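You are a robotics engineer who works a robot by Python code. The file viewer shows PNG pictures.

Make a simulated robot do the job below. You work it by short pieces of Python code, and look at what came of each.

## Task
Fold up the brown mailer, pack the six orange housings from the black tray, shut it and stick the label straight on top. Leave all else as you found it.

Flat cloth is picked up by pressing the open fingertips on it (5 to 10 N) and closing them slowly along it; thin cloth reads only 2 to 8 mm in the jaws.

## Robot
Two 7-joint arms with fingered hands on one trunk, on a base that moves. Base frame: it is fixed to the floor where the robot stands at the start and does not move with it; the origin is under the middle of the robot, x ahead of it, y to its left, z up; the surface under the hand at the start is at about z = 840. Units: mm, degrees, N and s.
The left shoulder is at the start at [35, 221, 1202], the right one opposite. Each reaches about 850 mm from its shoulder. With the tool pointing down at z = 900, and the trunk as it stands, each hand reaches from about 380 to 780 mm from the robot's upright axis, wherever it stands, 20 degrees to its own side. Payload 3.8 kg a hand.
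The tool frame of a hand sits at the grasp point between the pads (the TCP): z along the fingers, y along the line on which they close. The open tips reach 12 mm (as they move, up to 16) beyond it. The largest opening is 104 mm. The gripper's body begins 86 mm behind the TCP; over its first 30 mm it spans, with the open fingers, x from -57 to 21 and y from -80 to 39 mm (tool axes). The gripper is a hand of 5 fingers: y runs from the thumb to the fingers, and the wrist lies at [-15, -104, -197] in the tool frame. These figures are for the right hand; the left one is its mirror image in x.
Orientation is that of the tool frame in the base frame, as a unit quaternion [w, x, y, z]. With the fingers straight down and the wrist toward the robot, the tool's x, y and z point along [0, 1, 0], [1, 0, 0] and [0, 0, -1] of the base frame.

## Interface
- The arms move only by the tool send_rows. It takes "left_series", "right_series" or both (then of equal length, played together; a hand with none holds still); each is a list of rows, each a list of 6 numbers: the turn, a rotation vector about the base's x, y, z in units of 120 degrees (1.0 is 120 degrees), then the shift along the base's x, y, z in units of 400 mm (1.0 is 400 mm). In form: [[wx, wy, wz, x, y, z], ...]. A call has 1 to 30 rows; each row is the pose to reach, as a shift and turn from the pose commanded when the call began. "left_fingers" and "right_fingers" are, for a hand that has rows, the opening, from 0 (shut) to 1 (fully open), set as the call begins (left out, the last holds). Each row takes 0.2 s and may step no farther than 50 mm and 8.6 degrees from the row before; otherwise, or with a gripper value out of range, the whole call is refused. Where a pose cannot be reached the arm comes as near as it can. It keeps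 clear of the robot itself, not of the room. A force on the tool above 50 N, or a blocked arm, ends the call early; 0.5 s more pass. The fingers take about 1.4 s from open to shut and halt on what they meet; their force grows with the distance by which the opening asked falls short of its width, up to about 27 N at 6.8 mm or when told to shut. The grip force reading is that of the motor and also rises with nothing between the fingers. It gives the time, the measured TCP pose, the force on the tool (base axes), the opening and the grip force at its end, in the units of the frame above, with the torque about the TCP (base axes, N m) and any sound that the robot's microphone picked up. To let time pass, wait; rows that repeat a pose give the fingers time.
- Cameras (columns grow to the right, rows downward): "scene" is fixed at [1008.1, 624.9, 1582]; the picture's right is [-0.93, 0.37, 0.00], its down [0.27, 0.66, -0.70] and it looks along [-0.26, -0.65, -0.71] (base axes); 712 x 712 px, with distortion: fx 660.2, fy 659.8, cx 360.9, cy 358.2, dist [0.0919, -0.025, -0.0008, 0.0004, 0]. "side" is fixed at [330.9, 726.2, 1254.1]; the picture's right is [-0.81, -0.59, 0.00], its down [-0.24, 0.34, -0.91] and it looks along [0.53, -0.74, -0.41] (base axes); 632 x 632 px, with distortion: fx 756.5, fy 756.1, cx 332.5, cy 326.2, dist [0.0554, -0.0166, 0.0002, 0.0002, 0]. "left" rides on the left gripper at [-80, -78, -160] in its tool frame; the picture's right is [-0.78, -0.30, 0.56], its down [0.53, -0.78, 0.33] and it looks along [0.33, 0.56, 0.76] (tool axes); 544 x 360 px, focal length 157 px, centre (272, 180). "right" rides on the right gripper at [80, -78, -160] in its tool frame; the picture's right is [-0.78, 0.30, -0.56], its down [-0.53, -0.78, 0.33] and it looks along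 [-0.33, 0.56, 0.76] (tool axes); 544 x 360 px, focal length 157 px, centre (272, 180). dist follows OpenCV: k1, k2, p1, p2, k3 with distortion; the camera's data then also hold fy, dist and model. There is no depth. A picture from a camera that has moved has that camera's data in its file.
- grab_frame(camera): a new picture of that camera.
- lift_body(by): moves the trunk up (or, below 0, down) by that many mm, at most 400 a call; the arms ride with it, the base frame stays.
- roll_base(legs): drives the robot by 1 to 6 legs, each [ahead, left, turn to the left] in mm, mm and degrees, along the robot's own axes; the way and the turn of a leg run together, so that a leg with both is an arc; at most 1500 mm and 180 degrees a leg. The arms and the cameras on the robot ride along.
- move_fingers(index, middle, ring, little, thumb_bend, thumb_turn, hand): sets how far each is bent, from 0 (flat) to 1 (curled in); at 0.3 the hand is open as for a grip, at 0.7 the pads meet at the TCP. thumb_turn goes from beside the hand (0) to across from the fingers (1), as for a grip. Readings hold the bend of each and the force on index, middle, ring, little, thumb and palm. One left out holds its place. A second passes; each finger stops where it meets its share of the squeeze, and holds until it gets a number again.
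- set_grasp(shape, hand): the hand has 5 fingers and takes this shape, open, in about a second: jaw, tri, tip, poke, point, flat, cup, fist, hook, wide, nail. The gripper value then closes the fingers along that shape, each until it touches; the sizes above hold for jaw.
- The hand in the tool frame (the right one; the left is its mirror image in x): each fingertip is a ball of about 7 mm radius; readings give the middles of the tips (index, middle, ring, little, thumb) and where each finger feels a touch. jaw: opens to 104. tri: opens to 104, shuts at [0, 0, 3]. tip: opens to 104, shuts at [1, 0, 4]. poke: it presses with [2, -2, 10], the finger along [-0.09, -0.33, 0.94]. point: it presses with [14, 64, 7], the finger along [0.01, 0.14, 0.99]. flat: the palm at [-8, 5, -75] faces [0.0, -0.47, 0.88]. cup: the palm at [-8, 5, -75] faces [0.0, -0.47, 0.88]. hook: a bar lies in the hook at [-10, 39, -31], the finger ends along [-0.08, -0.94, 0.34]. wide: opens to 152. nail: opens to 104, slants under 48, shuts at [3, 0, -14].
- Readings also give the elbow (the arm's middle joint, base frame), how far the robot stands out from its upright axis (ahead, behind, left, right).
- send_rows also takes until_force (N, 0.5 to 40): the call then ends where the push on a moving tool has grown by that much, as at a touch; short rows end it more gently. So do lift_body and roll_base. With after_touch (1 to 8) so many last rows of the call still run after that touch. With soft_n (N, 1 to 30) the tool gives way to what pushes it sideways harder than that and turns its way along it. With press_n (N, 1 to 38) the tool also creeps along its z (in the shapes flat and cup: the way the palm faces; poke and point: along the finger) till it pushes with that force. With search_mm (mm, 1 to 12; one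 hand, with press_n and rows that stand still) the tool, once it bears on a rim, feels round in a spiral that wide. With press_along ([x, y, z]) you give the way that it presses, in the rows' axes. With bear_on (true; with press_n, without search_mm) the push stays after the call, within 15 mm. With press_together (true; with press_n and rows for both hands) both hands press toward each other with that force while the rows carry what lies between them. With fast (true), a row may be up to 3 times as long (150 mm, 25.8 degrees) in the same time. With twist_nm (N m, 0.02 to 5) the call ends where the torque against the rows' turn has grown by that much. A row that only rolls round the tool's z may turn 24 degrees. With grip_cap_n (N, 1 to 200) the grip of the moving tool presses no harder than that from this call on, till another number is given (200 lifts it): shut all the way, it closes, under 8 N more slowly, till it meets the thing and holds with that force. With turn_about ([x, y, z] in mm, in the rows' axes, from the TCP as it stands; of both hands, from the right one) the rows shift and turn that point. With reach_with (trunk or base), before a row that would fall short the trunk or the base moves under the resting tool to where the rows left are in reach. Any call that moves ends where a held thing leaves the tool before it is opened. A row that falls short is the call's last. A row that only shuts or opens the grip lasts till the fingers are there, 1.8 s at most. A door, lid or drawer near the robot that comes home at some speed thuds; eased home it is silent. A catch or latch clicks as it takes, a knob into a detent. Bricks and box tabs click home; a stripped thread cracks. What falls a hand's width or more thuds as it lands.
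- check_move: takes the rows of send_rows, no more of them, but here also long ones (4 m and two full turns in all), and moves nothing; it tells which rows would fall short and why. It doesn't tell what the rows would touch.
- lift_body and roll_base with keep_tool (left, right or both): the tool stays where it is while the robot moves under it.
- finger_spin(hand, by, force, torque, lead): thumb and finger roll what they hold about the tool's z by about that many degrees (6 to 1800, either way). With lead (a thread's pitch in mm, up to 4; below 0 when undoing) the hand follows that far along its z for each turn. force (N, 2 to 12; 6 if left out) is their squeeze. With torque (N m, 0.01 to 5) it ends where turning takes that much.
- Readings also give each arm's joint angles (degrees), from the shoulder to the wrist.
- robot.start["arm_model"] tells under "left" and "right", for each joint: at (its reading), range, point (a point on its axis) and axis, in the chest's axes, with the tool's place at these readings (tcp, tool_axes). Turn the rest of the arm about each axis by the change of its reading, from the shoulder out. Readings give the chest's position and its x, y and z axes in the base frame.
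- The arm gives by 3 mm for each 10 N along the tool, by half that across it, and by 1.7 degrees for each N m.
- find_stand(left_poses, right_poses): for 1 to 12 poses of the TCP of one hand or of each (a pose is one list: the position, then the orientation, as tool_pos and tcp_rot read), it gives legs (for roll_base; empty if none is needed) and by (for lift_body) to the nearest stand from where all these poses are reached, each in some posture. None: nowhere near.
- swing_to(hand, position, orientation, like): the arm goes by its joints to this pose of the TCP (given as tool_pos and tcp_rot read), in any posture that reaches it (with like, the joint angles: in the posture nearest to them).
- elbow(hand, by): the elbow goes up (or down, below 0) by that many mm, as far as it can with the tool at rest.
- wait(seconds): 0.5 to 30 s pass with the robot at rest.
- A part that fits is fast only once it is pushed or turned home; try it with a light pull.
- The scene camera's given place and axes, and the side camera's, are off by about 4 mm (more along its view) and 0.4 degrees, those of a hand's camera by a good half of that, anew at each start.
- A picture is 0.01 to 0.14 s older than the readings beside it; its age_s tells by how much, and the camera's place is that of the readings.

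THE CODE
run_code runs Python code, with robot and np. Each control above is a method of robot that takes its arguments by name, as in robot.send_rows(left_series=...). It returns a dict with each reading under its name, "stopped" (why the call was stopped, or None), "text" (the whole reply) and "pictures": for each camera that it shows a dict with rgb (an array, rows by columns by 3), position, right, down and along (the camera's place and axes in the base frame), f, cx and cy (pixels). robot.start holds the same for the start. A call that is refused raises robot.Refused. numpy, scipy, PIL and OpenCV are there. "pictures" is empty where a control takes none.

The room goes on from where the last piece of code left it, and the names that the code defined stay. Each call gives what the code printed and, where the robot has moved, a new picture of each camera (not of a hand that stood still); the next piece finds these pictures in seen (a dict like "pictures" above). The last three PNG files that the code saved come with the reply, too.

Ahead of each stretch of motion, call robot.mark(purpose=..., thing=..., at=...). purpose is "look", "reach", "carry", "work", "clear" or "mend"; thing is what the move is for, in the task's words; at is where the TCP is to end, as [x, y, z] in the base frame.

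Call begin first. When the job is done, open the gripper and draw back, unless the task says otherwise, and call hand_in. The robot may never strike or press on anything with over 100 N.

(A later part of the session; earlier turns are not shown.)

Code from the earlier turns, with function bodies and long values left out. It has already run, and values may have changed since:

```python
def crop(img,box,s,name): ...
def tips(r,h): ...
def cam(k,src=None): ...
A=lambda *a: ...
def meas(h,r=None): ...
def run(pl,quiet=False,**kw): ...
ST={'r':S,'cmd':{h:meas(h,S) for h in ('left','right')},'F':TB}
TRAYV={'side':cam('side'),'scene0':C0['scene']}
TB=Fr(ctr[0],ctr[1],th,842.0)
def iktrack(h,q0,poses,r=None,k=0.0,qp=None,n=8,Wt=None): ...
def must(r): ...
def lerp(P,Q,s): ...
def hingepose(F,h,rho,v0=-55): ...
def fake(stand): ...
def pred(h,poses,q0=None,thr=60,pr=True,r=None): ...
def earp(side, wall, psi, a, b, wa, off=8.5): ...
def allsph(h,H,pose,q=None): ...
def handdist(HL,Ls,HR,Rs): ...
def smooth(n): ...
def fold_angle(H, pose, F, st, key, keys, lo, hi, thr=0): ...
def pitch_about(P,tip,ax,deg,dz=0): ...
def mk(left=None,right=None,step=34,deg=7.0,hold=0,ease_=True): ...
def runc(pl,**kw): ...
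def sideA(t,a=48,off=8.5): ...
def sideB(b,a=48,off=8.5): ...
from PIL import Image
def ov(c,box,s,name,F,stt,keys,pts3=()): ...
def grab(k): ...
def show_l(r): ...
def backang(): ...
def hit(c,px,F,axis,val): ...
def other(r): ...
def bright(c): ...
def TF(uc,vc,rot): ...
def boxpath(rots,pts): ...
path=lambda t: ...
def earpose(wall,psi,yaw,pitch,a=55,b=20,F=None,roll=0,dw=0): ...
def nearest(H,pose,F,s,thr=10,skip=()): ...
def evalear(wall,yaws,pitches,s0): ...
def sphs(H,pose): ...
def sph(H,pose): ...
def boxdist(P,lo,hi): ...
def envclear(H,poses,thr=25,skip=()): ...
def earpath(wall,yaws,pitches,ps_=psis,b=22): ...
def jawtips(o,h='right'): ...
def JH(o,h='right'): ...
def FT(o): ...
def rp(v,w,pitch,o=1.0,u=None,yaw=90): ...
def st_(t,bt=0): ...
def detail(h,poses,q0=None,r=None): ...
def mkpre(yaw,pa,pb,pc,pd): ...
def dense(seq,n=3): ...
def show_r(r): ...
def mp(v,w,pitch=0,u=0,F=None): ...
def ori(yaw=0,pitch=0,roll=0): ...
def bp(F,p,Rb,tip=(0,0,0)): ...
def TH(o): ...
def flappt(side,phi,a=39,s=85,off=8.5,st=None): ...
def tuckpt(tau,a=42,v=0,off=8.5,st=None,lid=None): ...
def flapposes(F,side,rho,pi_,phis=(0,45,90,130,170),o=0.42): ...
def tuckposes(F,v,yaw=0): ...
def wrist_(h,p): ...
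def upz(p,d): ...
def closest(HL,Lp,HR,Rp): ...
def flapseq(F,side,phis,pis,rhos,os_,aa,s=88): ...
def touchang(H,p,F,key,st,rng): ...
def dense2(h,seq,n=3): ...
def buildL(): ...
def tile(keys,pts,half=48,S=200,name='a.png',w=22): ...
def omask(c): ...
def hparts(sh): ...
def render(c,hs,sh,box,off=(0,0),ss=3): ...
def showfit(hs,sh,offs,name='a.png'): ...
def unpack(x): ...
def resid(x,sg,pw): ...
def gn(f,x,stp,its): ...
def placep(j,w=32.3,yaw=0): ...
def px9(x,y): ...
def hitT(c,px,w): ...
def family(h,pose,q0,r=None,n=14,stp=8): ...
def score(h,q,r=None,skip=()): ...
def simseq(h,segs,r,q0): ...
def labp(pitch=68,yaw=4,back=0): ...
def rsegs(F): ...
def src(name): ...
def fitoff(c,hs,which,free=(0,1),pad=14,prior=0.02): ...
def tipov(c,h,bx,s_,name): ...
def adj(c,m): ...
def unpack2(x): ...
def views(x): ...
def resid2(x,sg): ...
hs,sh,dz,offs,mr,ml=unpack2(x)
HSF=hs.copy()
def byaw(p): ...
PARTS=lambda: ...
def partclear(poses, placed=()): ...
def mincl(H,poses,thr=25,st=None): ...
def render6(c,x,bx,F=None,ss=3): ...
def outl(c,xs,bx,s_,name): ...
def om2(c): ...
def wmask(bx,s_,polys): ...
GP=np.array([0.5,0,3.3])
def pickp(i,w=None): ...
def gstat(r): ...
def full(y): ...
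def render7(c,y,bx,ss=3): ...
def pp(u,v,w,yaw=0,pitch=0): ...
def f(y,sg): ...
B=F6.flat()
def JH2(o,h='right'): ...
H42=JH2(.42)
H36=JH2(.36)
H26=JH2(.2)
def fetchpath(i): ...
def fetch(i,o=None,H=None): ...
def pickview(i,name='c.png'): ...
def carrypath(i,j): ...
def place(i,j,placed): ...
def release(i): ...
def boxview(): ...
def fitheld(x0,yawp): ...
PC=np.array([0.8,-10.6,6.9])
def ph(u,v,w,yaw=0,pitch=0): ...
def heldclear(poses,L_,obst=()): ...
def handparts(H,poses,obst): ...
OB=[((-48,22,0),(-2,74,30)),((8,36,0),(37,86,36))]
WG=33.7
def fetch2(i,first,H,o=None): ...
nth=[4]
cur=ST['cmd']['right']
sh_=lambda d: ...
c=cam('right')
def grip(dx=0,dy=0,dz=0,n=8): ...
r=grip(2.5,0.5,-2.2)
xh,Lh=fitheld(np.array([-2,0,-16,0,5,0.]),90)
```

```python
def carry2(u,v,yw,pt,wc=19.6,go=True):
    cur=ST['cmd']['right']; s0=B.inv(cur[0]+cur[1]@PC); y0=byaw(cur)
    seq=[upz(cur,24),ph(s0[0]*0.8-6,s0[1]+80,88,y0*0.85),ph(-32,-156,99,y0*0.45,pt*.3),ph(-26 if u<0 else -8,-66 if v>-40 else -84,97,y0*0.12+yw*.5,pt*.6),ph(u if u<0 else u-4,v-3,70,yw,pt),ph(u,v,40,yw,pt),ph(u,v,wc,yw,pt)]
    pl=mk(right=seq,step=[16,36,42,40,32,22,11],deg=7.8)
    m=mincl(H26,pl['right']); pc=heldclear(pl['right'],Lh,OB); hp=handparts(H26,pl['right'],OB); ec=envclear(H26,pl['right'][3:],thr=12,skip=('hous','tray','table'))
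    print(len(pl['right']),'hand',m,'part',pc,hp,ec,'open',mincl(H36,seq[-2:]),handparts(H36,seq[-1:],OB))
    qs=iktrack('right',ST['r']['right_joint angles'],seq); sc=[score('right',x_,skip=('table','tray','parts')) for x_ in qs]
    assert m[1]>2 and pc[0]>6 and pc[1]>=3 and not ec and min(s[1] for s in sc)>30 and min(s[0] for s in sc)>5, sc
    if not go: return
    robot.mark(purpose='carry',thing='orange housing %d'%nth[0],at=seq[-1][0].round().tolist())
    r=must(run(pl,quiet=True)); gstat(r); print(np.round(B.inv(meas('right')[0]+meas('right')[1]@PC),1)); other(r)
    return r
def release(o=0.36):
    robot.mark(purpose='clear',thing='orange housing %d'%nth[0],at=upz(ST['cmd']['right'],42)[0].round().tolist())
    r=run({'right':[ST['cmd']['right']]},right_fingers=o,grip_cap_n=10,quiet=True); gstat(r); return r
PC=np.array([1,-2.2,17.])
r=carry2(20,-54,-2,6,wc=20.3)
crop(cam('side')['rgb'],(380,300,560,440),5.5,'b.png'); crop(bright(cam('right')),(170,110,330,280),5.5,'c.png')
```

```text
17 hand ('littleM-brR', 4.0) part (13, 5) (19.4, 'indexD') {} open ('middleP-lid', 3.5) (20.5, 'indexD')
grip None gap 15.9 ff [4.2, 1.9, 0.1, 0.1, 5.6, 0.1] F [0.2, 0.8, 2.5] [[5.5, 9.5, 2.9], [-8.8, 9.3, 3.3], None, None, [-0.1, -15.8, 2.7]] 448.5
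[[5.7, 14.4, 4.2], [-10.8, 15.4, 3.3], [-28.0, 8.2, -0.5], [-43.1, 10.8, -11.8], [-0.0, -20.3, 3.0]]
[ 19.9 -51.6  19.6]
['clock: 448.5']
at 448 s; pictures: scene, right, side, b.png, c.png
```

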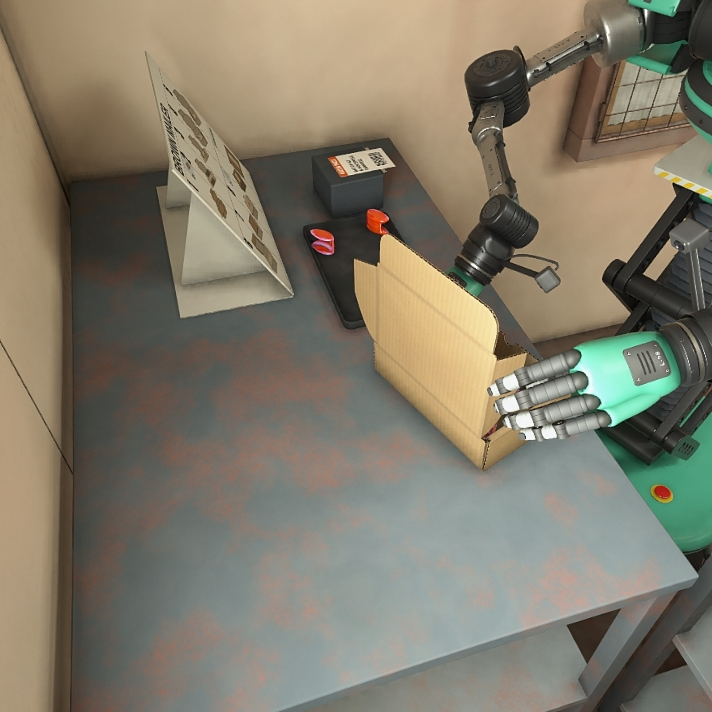

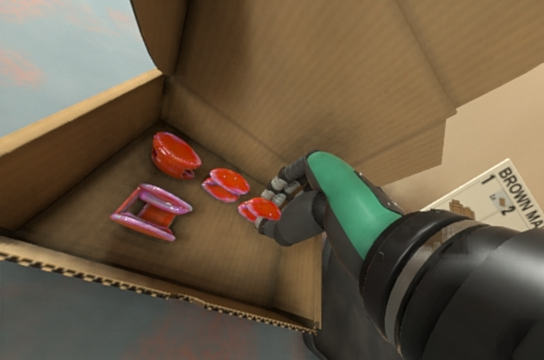

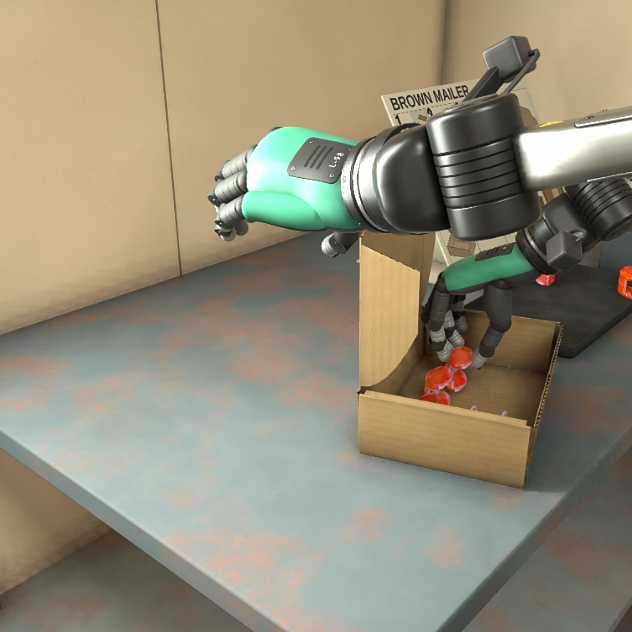

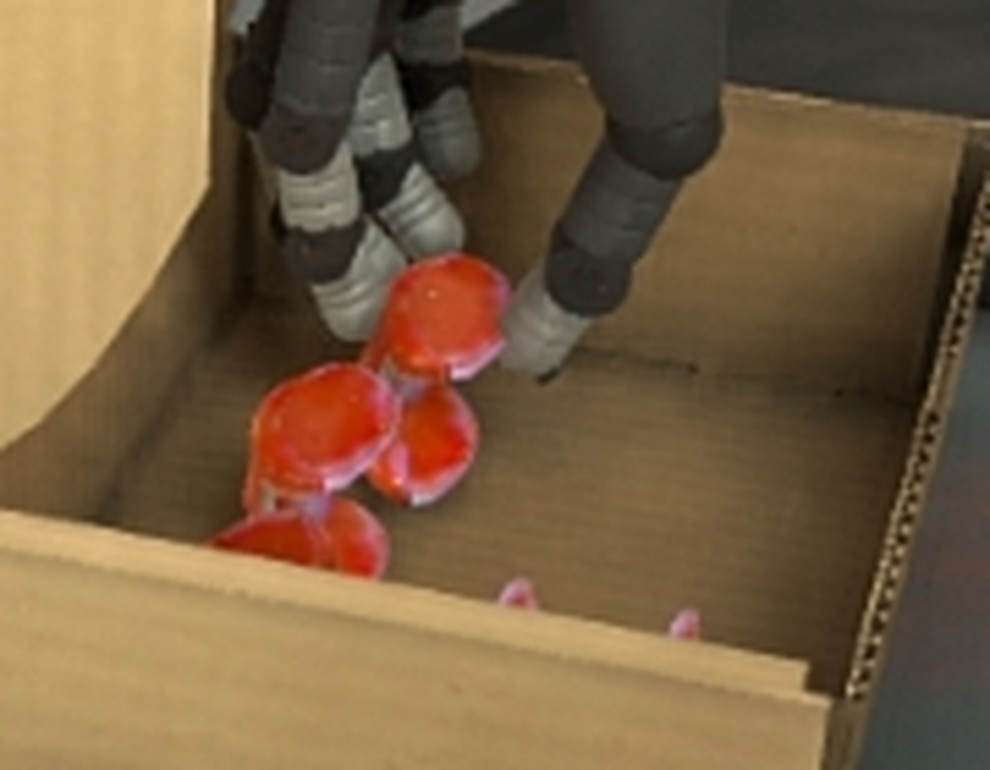

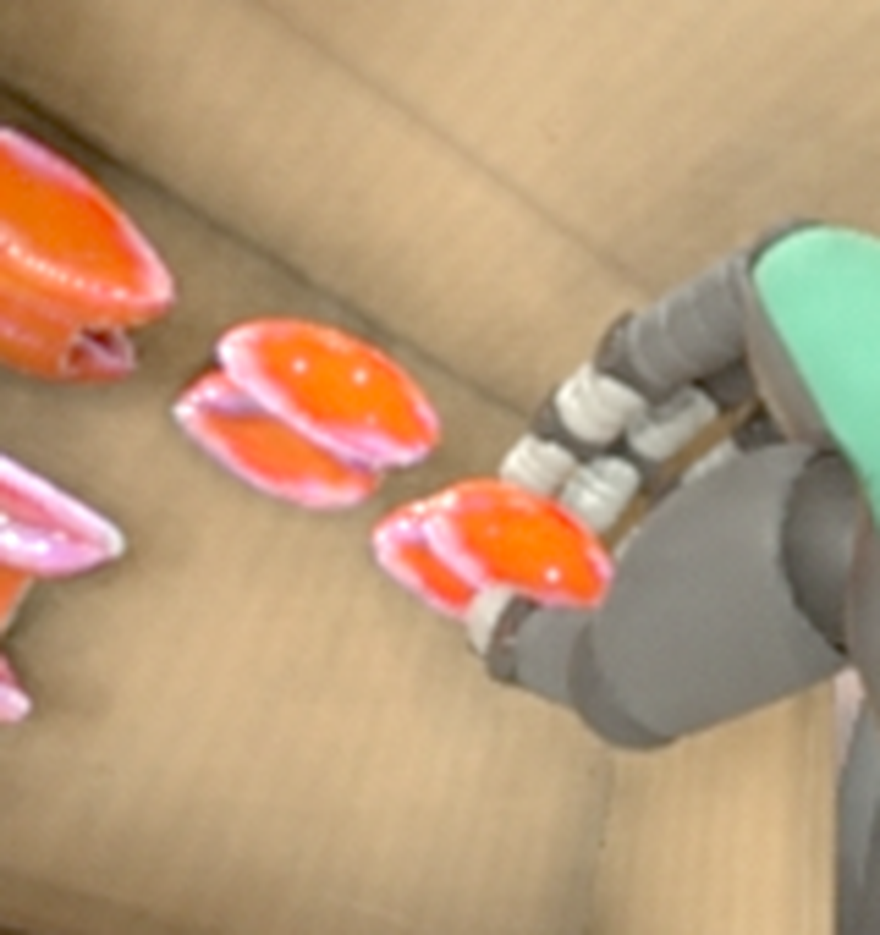

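```python
r=release(0.36)
OB.append(((5,-77,0),(35,-26,36)))
c4=adj(TRAYV['r4'],mr*0.5); Hs=HSF.copy()
off5=fitoff(c4,Hs,[5]); print(off5)
HSF[5,:2]+=np.clip(off5[0],-3,3)
nth=[5]; WG=35.0
cur=ST['cmd']['right']; sh_=lambda d: (cur[0]+B.R@A(d),cur[1])
r=fetch2(5,[sh_([-2,0,13]),sh_([-10,2,42]),pp(-12,-80,96,4,5)],H36); pickview(5)
c=cam('right'); TRAYV['r5']=c; Image.fromarray(bright(c)).resize((1088,720)).save('d.png')
```

```text
grip None gap 33.2 ff [0.0, 0.1, 0.0, 0.0, 0.1, 0.1] F [0.5, -0.3, -0.8] None 453.6
[[5.9, 26.2, 4.5], [-10.4, 25.6, 4.5], [-28.0, 26.1, -0.2], [-42.7, 27.9, -12.1], [0.4, -27.0, 4.1]]
(array([-2.8,  3.8]), 21.1)
17 hand ('middleP-lid', 11.2) {} (24.8, 'middleD')
  right q_end [62, 95, -80, 107, 80, -31, 10] margin [96, 51, 67, 29, 82, 45, 106] {'rwall': 52}
at [0.0, 0.3, 0.1] [0.0, 0.1, 0.0, 0.0, 0.0, 0.1] [-1.1 -1.9  0.4] (37, 55, 'rwall')
['clock: 457.4']
at 457 s; pictures: scene, right, side, c.png, d.png
```

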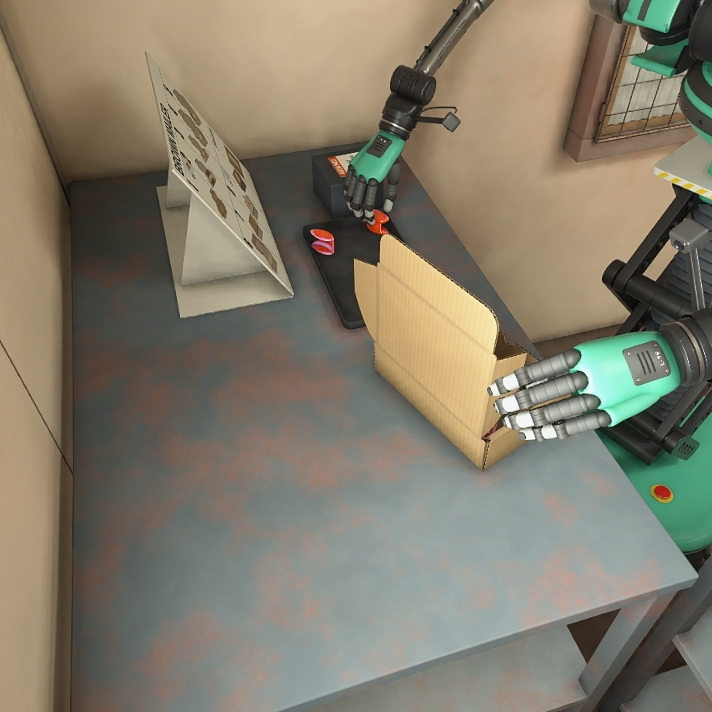

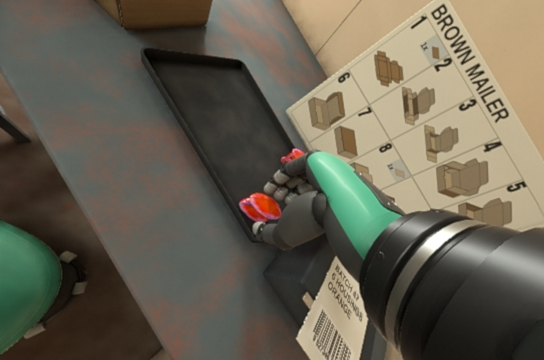

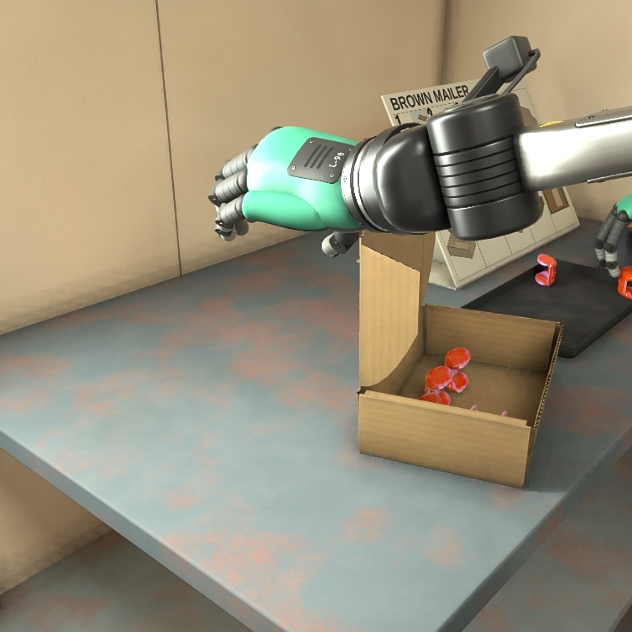

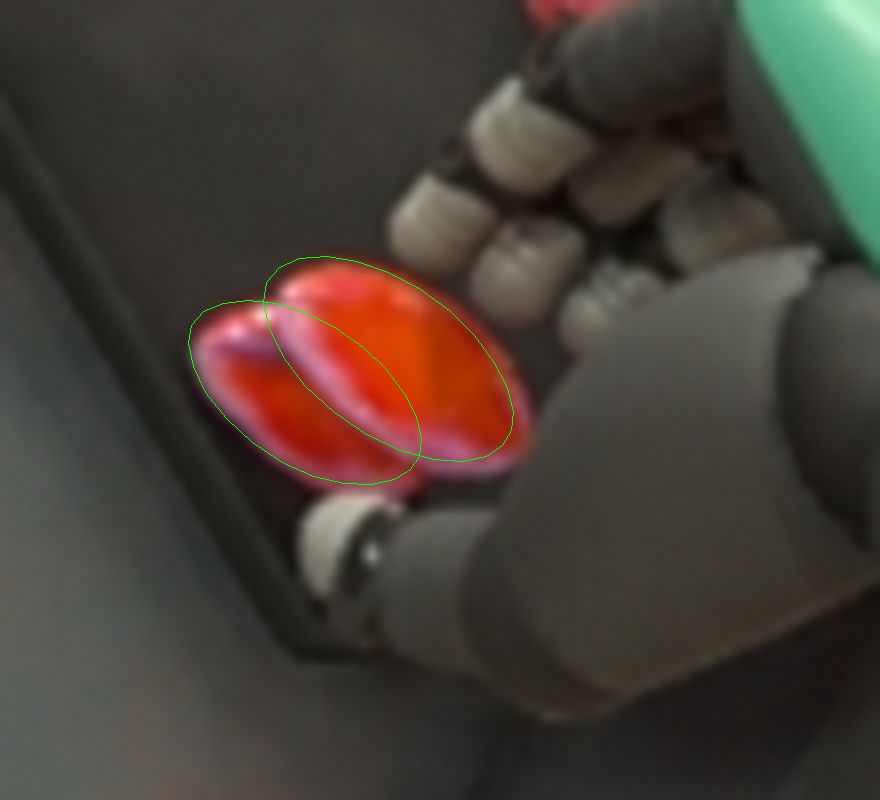

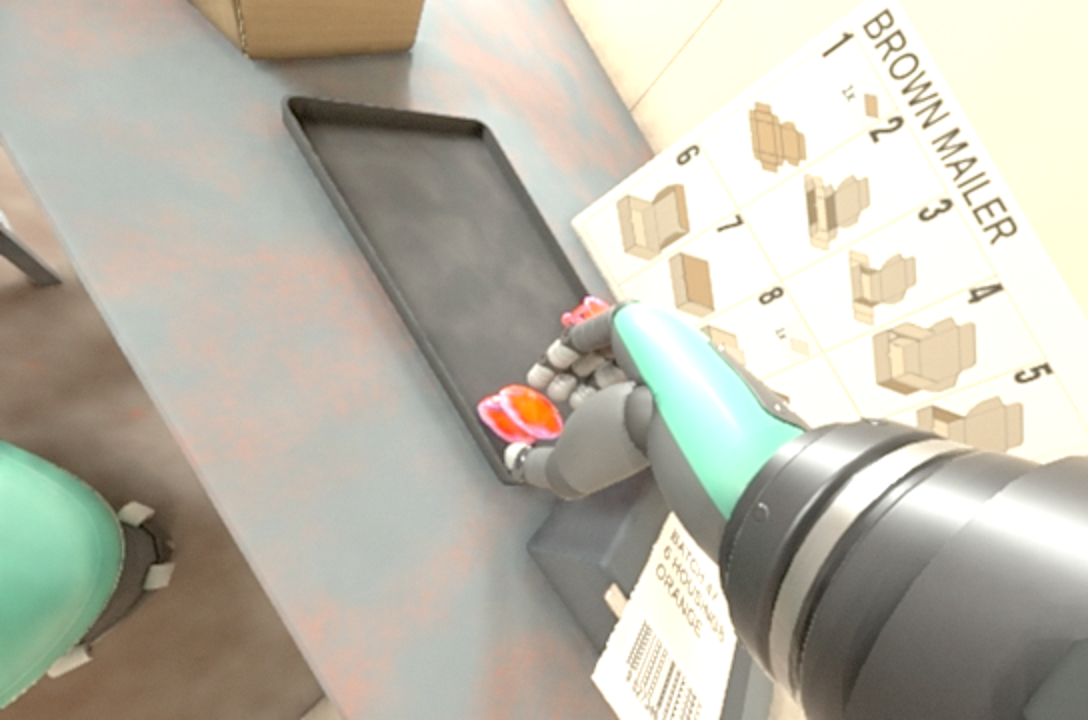

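```python
r=grip(1.5,0,1.6,n=7)
xh,Lh=fitheld(np.array([-2,0,-16,0,0,5.]),90)
TRAYV['r6']=cam('right')
```

```text
grip None gap 20.4 ff [3.7, 1.6, 0.1, 0.1, 5.1, 0.0] F [0.4, -0.2, 0.2] [[5.2, 11.6, 3.5], [-11.3, 13.6, 2.7], None, None, [-0.8, -12.1, 3.0]] 458.8
[[6.3, 16.8, 4.5], [-11.0, 19.2, 4.4], [-27.7, 12.6, 0.4], [-42.9, 13.9, -11.6], [0.2, -17.4, 3.4]]
[-145.6 -528.    32.3]
held [ -1.9  -1.4 -15.1   5.2   2.3  11.5] 21.8 tool extents [-27. -16.  -4.] [24. 13. 34.]
at 459 s; pictures: scene, right, side, c.png
```

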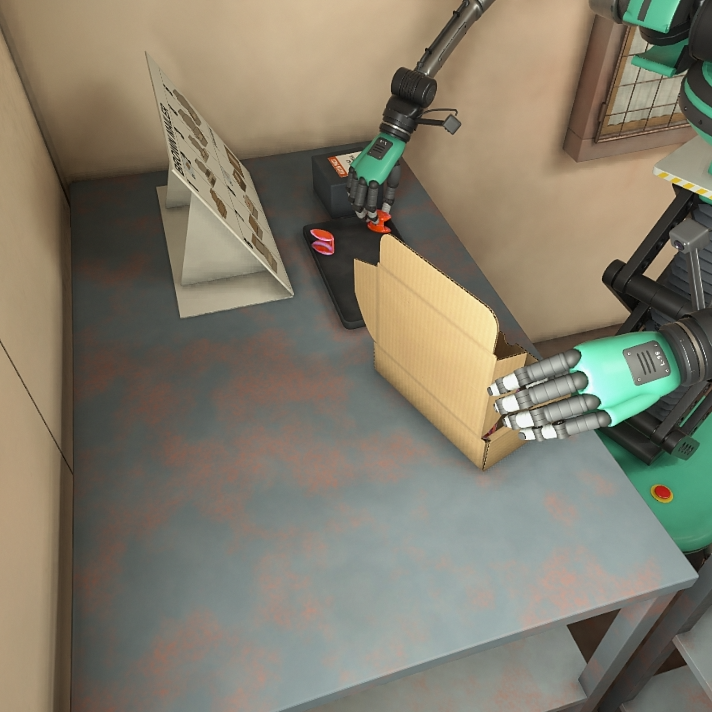

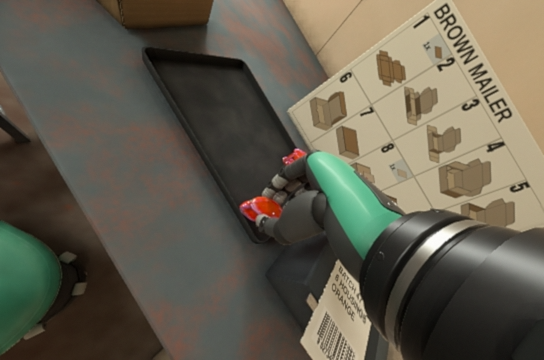

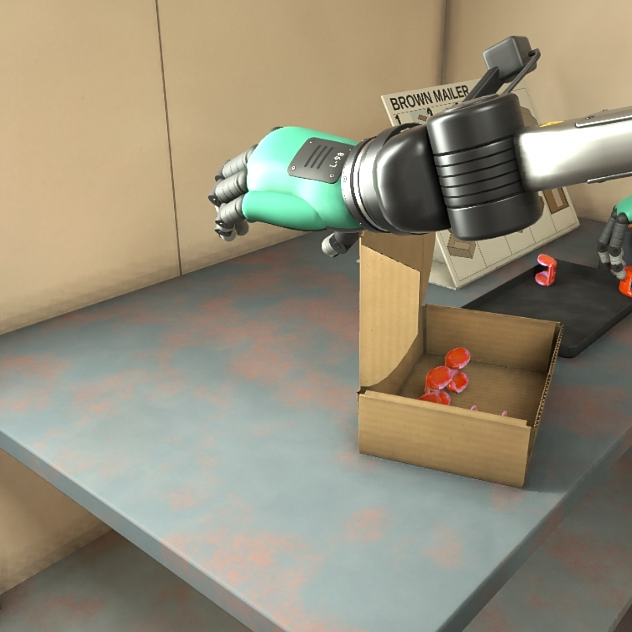

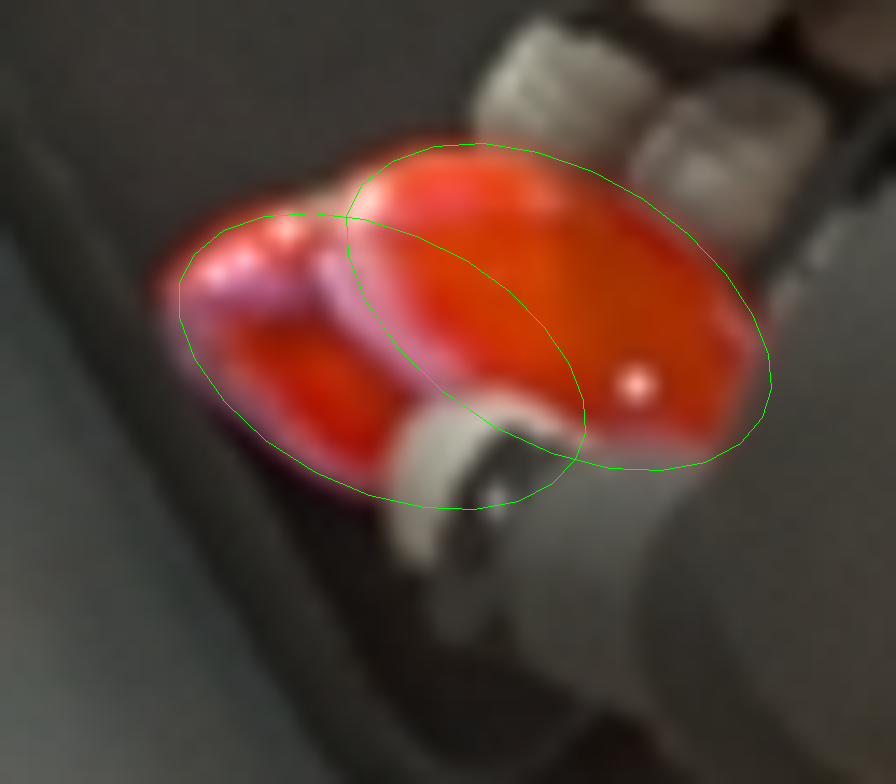

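```python
PC=np.array([-0.5,-0.5,17.]); OB[-1]=((9,-77,0),(35,-27,36))
r=carry2(-27,-8,-3,0,wc=20.0)
crop(cam('side')['rgb'],(380,300,560,440),5.5,'b.png'); crop(bright(cam('right')),(170,110,330,280),5.5,'c.png')
```

```text
18 hand ('thumbP-front', 6.6) part (15, 5) (4.4, 'middleM') {} open ('thumbM-front', 3.9) (0.8, 'ringD')
grip None gap 20.5 ff [3.5, 1.5, 0.2, 0.0, 5.0, 0.1] F [1.0, 0.3, 0.0] [[4.8, 12.0, 3.2], [-11.5, 13.2, 3.3], None, None, [0.3, -12.4, 2.7]] 462.9
[[6.3, 16.8, 4.5], [-11.0, 19.2, 4.4], [-27.7, 12.6, 0.4], [-42.9, 13.9, -11.6], [0.2, -17.4, 3.4]]
[-28.3  -5.9  20. ]
['clock: 462.9']
at 463 s; pictures: scene, right, side, b.png, c.png
```

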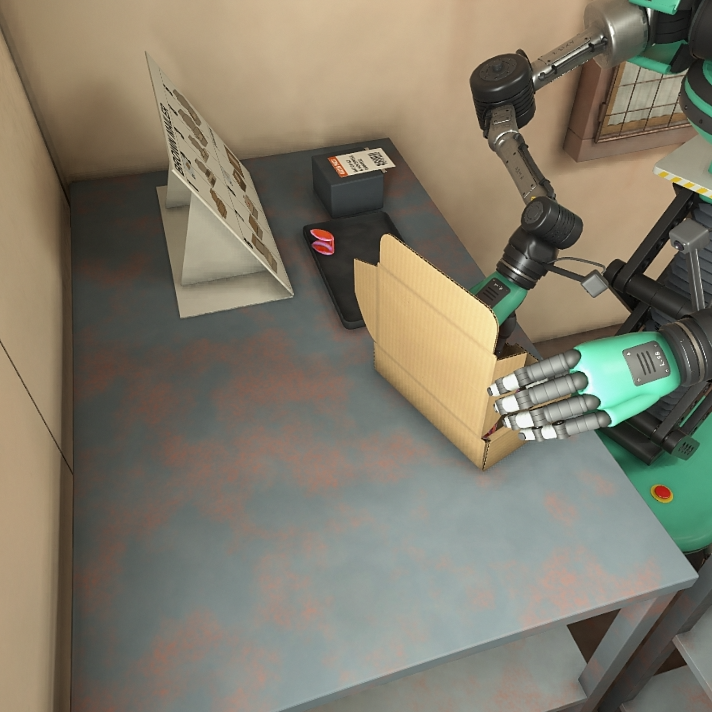

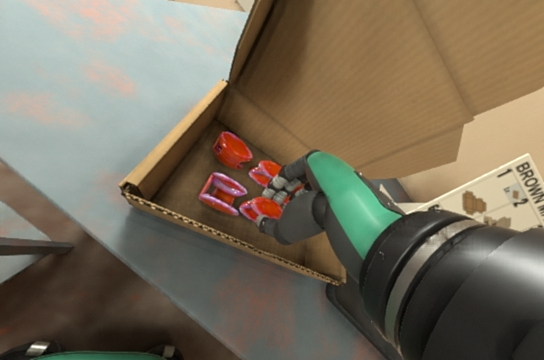

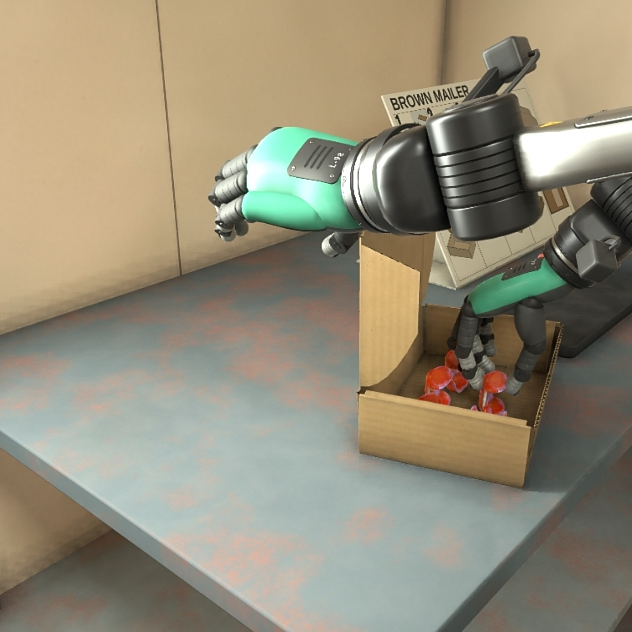

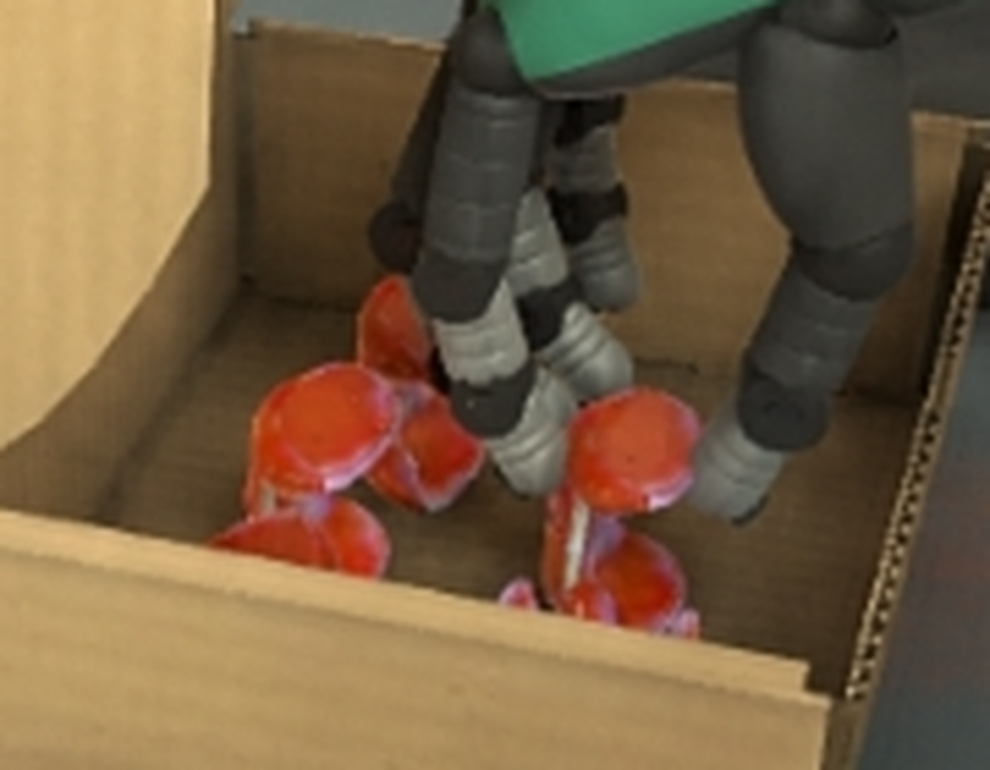

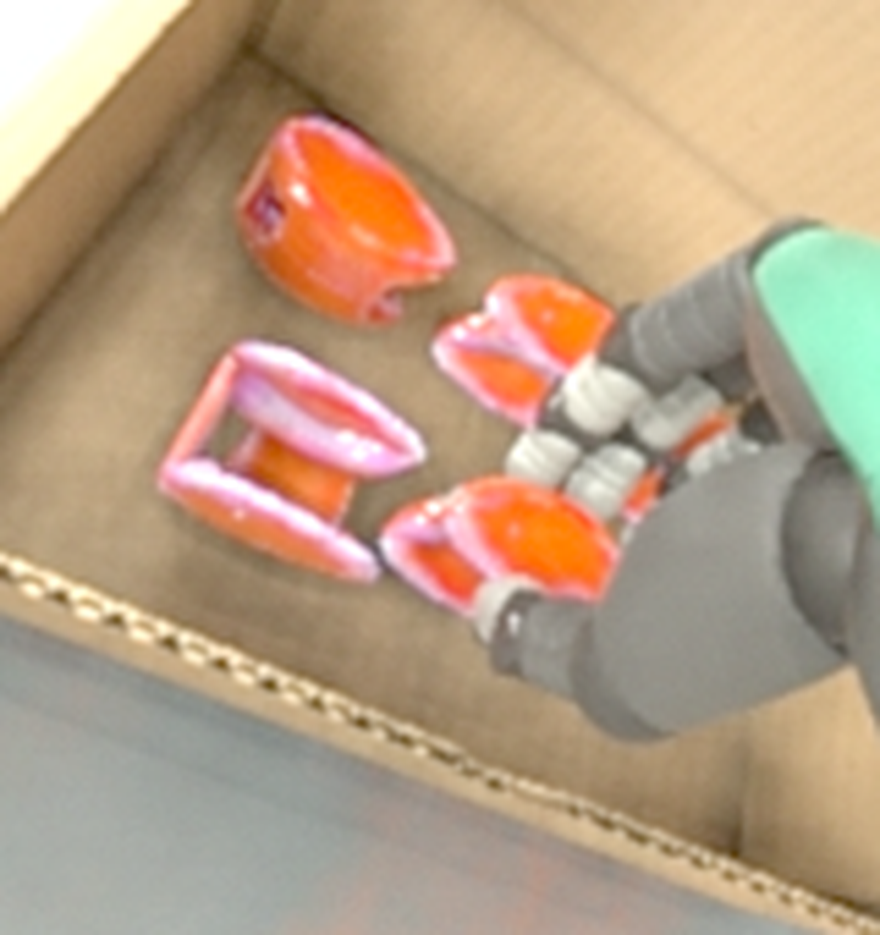

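```python
r=release(0.36)
OB.append(((-42,-32,0),(-14,20,36)))
HSF[3,:2]+=[-2.5,2.0]; nth=[6]; WG=33.6
cur=ST['cmd']['right']; sh_=lambda d: (cur[0]+B.R@A(d),cur[1])
r=fetch2(3,[sh_([0,0,13]),sh_([2,-4,42]),pp(-24,-75,96,3,0)],H36); pickview(3)
```

```text
grip None gap 35.8 ff [0.0, 0.1, 0.0, 0.1, 0.0, 0.1] F [0.8, 0.5, -0.1] None 464.2
[[5.7, 26.5, 3.7], [-10.2, 26.1, 3.1], [-27.8, 26.4, -0.0], [-42.9, 28.8, -12.1], [0.3, -25.6, 3.5]]
17 hand ('littleM-card0', 15.3) {} (25.3, 'middleD')
  right q_end [65, 71, -72, 74, 94, -42, -17] margin [94, 48, 67, 41, 70, 38, 102] {}
at [0.5, 0.5, -0.3] [0.0, 0.0, 0.0, 0.0, 0.0, 0.0] [-0.6  0.8 -0.3] (69, 88, 'disp')
['clock: 467.9']
at 468 s; pictures: scene, right, side, c.png
```

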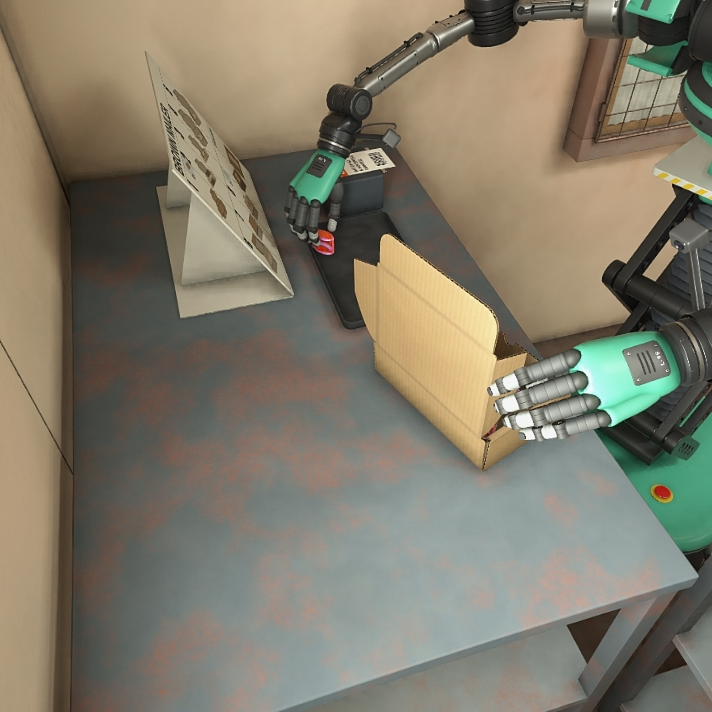

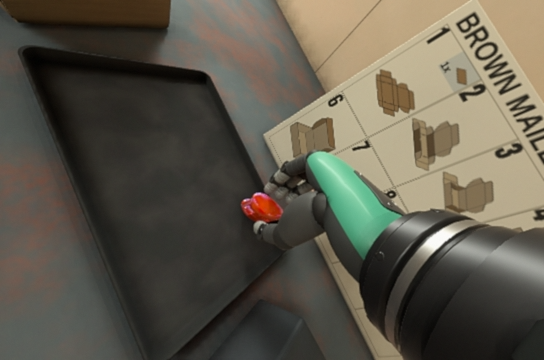

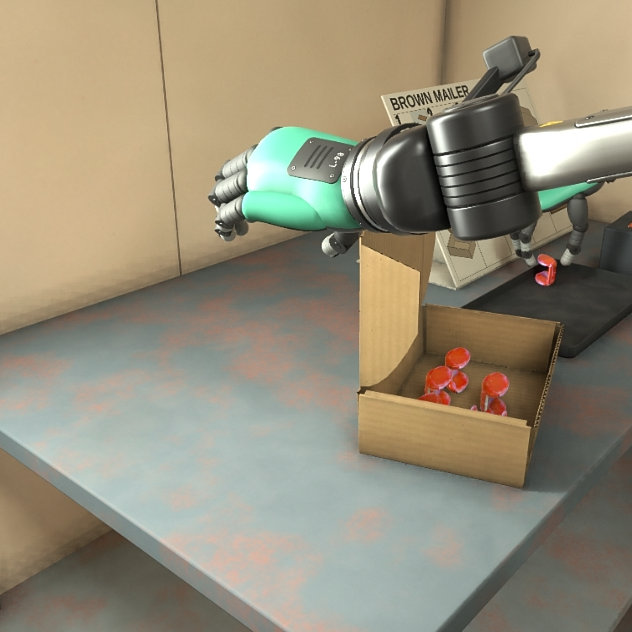

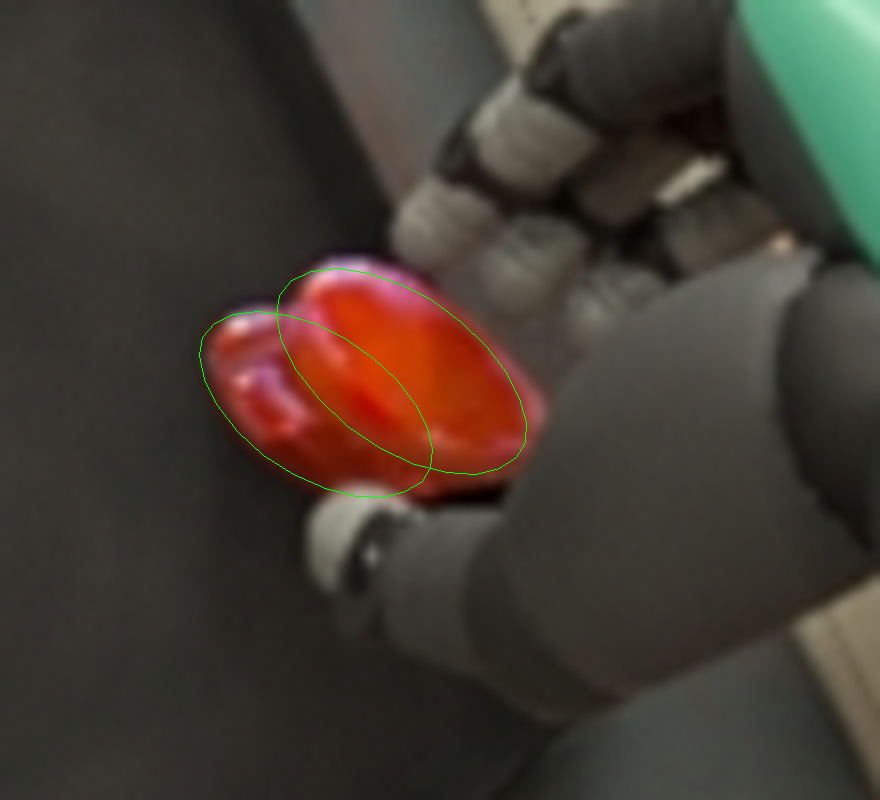

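```python
import time
for n in ['grip','fitheld','carry2','release','gstat','mk','run','runc','reach','ori','bp','flappt','flapseq','flapposes','tuckpt','tuckposes','labp','fitbox','show','pred','score','mincl','envclear']:
    try:
        print('#####',n); print(src(n))
    except Exception as e:
        print(n,'ERR',e)
```

```text
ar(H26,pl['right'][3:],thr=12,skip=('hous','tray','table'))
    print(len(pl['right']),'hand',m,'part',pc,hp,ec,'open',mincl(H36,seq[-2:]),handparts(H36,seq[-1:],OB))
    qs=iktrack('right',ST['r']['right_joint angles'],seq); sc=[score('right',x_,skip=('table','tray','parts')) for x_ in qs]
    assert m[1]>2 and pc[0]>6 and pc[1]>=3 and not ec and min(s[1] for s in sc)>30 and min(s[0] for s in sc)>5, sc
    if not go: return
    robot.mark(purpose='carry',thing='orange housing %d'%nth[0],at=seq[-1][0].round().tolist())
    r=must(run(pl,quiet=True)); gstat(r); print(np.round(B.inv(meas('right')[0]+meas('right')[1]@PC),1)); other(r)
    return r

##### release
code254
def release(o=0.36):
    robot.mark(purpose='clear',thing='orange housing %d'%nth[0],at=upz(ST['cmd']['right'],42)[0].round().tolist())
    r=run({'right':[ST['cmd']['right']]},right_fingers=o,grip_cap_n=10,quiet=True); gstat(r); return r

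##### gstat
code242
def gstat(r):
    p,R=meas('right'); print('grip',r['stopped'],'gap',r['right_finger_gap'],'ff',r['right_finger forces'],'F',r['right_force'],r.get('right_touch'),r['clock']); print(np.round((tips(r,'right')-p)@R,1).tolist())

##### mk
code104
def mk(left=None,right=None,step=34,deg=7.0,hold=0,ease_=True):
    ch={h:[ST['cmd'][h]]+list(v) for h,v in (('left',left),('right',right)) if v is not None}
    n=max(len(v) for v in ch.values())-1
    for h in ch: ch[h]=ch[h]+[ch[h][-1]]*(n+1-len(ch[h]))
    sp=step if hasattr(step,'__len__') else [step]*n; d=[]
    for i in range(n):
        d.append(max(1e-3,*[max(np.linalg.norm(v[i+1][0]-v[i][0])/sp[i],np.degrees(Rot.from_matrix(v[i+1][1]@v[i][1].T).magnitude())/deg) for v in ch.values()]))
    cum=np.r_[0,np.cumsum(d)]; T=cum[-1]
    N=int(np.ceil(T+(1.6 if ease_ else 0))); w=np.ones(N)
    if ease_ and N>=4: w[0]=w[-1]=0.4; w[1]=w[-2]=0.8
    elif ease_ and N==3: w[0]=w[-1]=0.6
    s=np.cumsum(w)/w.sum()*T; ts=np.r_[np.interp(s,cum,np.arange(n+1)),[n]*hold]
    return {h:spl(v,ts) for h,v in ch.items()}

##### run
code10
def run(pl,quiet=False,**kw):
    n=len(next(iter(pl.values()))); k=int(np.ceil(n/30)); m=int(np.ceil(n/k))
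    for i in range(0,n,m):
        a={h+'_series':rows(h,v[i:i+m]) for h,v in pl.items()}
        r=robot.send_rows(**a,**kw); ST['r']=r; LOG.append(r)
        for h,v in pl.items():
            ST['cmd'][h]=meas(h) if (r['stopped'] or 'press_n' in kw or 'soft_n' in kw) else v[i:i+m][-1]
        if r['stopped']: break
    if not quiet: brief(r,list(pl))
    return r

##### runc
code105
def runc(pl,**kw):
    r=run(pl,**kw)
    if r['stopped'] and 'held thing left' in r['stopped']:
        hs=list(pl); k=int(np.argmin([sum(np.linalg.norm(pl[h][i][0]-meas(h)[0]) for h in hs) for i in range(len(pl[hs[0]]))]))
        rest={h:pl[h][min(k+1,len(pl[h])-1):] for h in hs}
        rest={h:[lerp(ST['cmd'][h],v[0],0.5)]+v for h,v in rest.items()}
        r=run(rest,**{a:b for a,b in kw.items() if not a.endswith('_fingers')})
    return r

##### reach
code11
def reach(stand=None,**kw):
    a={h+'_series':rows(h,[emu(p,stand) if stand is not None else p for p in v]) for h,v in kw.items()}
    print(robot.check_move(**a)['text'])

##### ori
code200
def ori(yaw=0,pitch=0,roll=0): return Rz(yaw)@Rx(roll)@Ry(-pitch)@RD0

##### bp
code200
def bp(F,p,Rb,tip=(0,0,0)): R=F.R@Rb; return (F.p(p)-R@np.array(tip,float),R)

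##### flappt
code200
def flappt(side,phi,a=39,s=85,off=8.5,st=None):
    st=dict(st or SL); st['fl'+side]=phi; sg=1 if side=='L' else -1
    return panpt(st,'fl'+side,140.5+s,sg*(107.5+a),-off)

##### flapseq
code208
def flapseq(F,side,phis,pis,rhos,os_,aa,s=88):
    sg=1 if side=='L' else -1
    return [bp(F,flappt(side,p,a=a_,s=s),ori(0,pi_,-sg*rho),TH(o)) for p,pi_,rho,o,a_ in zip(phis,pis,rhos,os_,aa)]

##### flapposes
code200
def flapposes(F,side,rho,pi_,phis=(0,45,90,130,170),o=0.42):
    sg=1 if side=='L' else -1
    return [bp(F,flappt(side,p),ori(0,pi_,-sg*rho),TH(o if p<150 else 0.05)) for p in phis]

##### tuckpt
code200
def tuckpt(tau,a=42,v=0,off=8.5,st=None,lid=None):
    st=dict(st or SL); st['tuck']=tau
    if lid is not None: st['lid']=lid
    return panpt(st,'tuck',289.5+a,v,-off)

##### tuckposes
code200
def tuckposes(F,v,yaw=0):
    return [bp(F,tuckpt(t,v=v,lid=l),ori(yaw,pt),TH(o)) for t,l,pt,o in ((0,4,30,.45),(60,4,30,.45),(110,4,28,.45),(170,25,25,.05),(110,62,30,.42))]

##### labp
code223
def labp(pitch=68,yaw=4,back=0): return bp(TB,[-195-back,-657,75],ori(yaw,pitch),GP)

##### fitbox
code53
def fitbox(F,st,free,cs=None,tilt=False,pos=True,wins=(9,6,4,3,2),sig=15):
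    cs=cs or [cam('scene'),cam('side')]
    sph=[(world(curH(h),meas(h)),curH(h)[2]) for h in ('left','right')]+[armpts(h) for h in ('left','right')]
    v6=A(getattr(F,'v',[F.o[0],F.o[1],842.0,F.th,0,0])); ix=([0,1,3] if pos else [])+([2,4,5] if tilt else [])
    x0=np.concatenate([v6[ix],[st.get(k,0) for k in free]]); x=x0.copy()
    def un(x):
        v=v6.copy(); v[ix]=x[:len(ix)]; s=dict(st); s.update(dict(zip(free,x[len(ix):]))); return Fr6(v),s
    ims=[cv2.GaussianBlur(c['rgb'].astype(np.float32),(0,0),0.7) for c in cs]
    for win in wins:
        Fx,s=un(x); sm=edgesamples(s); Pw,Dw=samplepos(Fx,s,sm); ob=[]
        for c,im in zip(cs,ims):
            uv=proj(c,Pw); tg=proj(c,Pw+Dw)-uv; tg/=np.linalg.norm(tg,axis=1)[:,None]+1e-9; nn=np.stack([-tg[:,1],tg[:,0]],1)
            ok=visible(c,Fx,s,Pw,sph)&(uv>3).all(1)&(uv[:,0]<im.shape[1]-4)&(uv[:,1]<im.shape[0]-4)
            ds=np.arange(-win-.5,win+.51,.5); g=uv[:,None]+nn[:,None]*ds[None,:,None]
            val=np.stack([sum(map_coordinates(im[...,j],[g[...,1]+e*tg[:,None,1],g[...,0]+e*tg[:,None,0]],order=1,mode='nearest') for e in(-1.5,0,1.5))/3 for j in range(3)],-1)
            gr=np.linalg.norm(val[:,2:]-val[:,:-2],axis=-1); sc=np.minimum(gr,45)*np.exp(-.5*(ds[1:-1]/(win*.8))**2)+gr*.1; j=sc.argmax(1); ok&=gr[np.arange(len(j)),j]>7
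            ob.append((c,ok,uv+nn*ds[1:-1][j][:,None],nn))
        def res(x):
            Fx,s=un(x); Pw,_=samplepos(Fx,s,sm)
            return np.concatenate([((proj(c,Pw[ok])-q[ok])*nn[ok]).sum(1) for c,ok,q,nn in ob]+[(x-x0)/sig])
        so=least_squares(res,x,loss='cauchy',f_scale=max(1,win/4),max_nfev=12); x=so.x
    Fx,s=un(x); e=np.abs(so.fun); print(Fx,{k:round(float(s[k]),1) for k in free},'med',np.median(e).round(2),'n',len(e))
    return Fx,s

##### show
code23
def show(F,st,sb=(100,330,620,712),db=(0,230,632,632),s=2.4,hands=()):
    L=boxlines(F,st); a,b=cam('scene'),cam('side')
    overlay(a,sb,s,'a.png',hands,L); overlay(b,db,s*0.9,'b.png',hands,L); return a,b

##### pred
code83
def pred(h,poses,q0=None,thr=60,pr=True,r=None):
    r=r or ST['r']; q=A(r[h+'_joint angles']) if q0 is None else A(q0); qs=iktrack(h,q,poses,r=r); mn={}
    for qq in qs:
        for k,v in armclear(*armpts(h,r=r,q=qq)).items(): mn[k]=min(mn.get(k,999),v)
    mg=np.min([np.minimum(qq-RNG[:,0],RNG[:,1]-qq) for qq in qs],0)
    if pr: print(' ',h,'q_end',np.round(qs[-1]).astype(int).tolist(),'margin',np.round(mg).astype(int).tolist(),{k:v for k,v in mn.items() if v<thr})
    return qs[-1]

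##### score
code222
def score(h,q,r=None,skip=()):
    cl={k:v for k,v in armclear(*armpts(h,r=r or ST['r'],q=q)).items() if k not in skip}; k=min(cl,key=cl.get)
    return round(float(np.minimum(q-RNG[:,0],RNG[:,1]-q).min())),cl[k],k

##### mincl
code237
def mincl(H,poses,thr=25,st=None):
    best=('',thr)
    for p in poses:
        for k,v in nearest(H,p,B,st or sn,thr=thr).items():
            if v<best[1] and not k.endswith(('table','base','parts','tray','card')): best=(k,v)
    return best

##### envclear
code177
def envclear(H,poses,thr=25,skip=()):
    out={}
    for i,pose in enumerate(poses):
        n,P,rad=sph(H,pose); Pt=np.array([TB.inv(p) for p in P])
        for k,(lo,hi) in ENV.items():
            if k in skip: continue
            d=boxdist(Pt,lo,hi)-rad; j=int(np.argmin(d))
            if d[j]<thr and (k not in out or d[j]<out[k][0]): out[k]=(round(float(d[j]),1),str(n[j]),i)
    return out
at 468 s; pictures: none, as the robot has not moved
```

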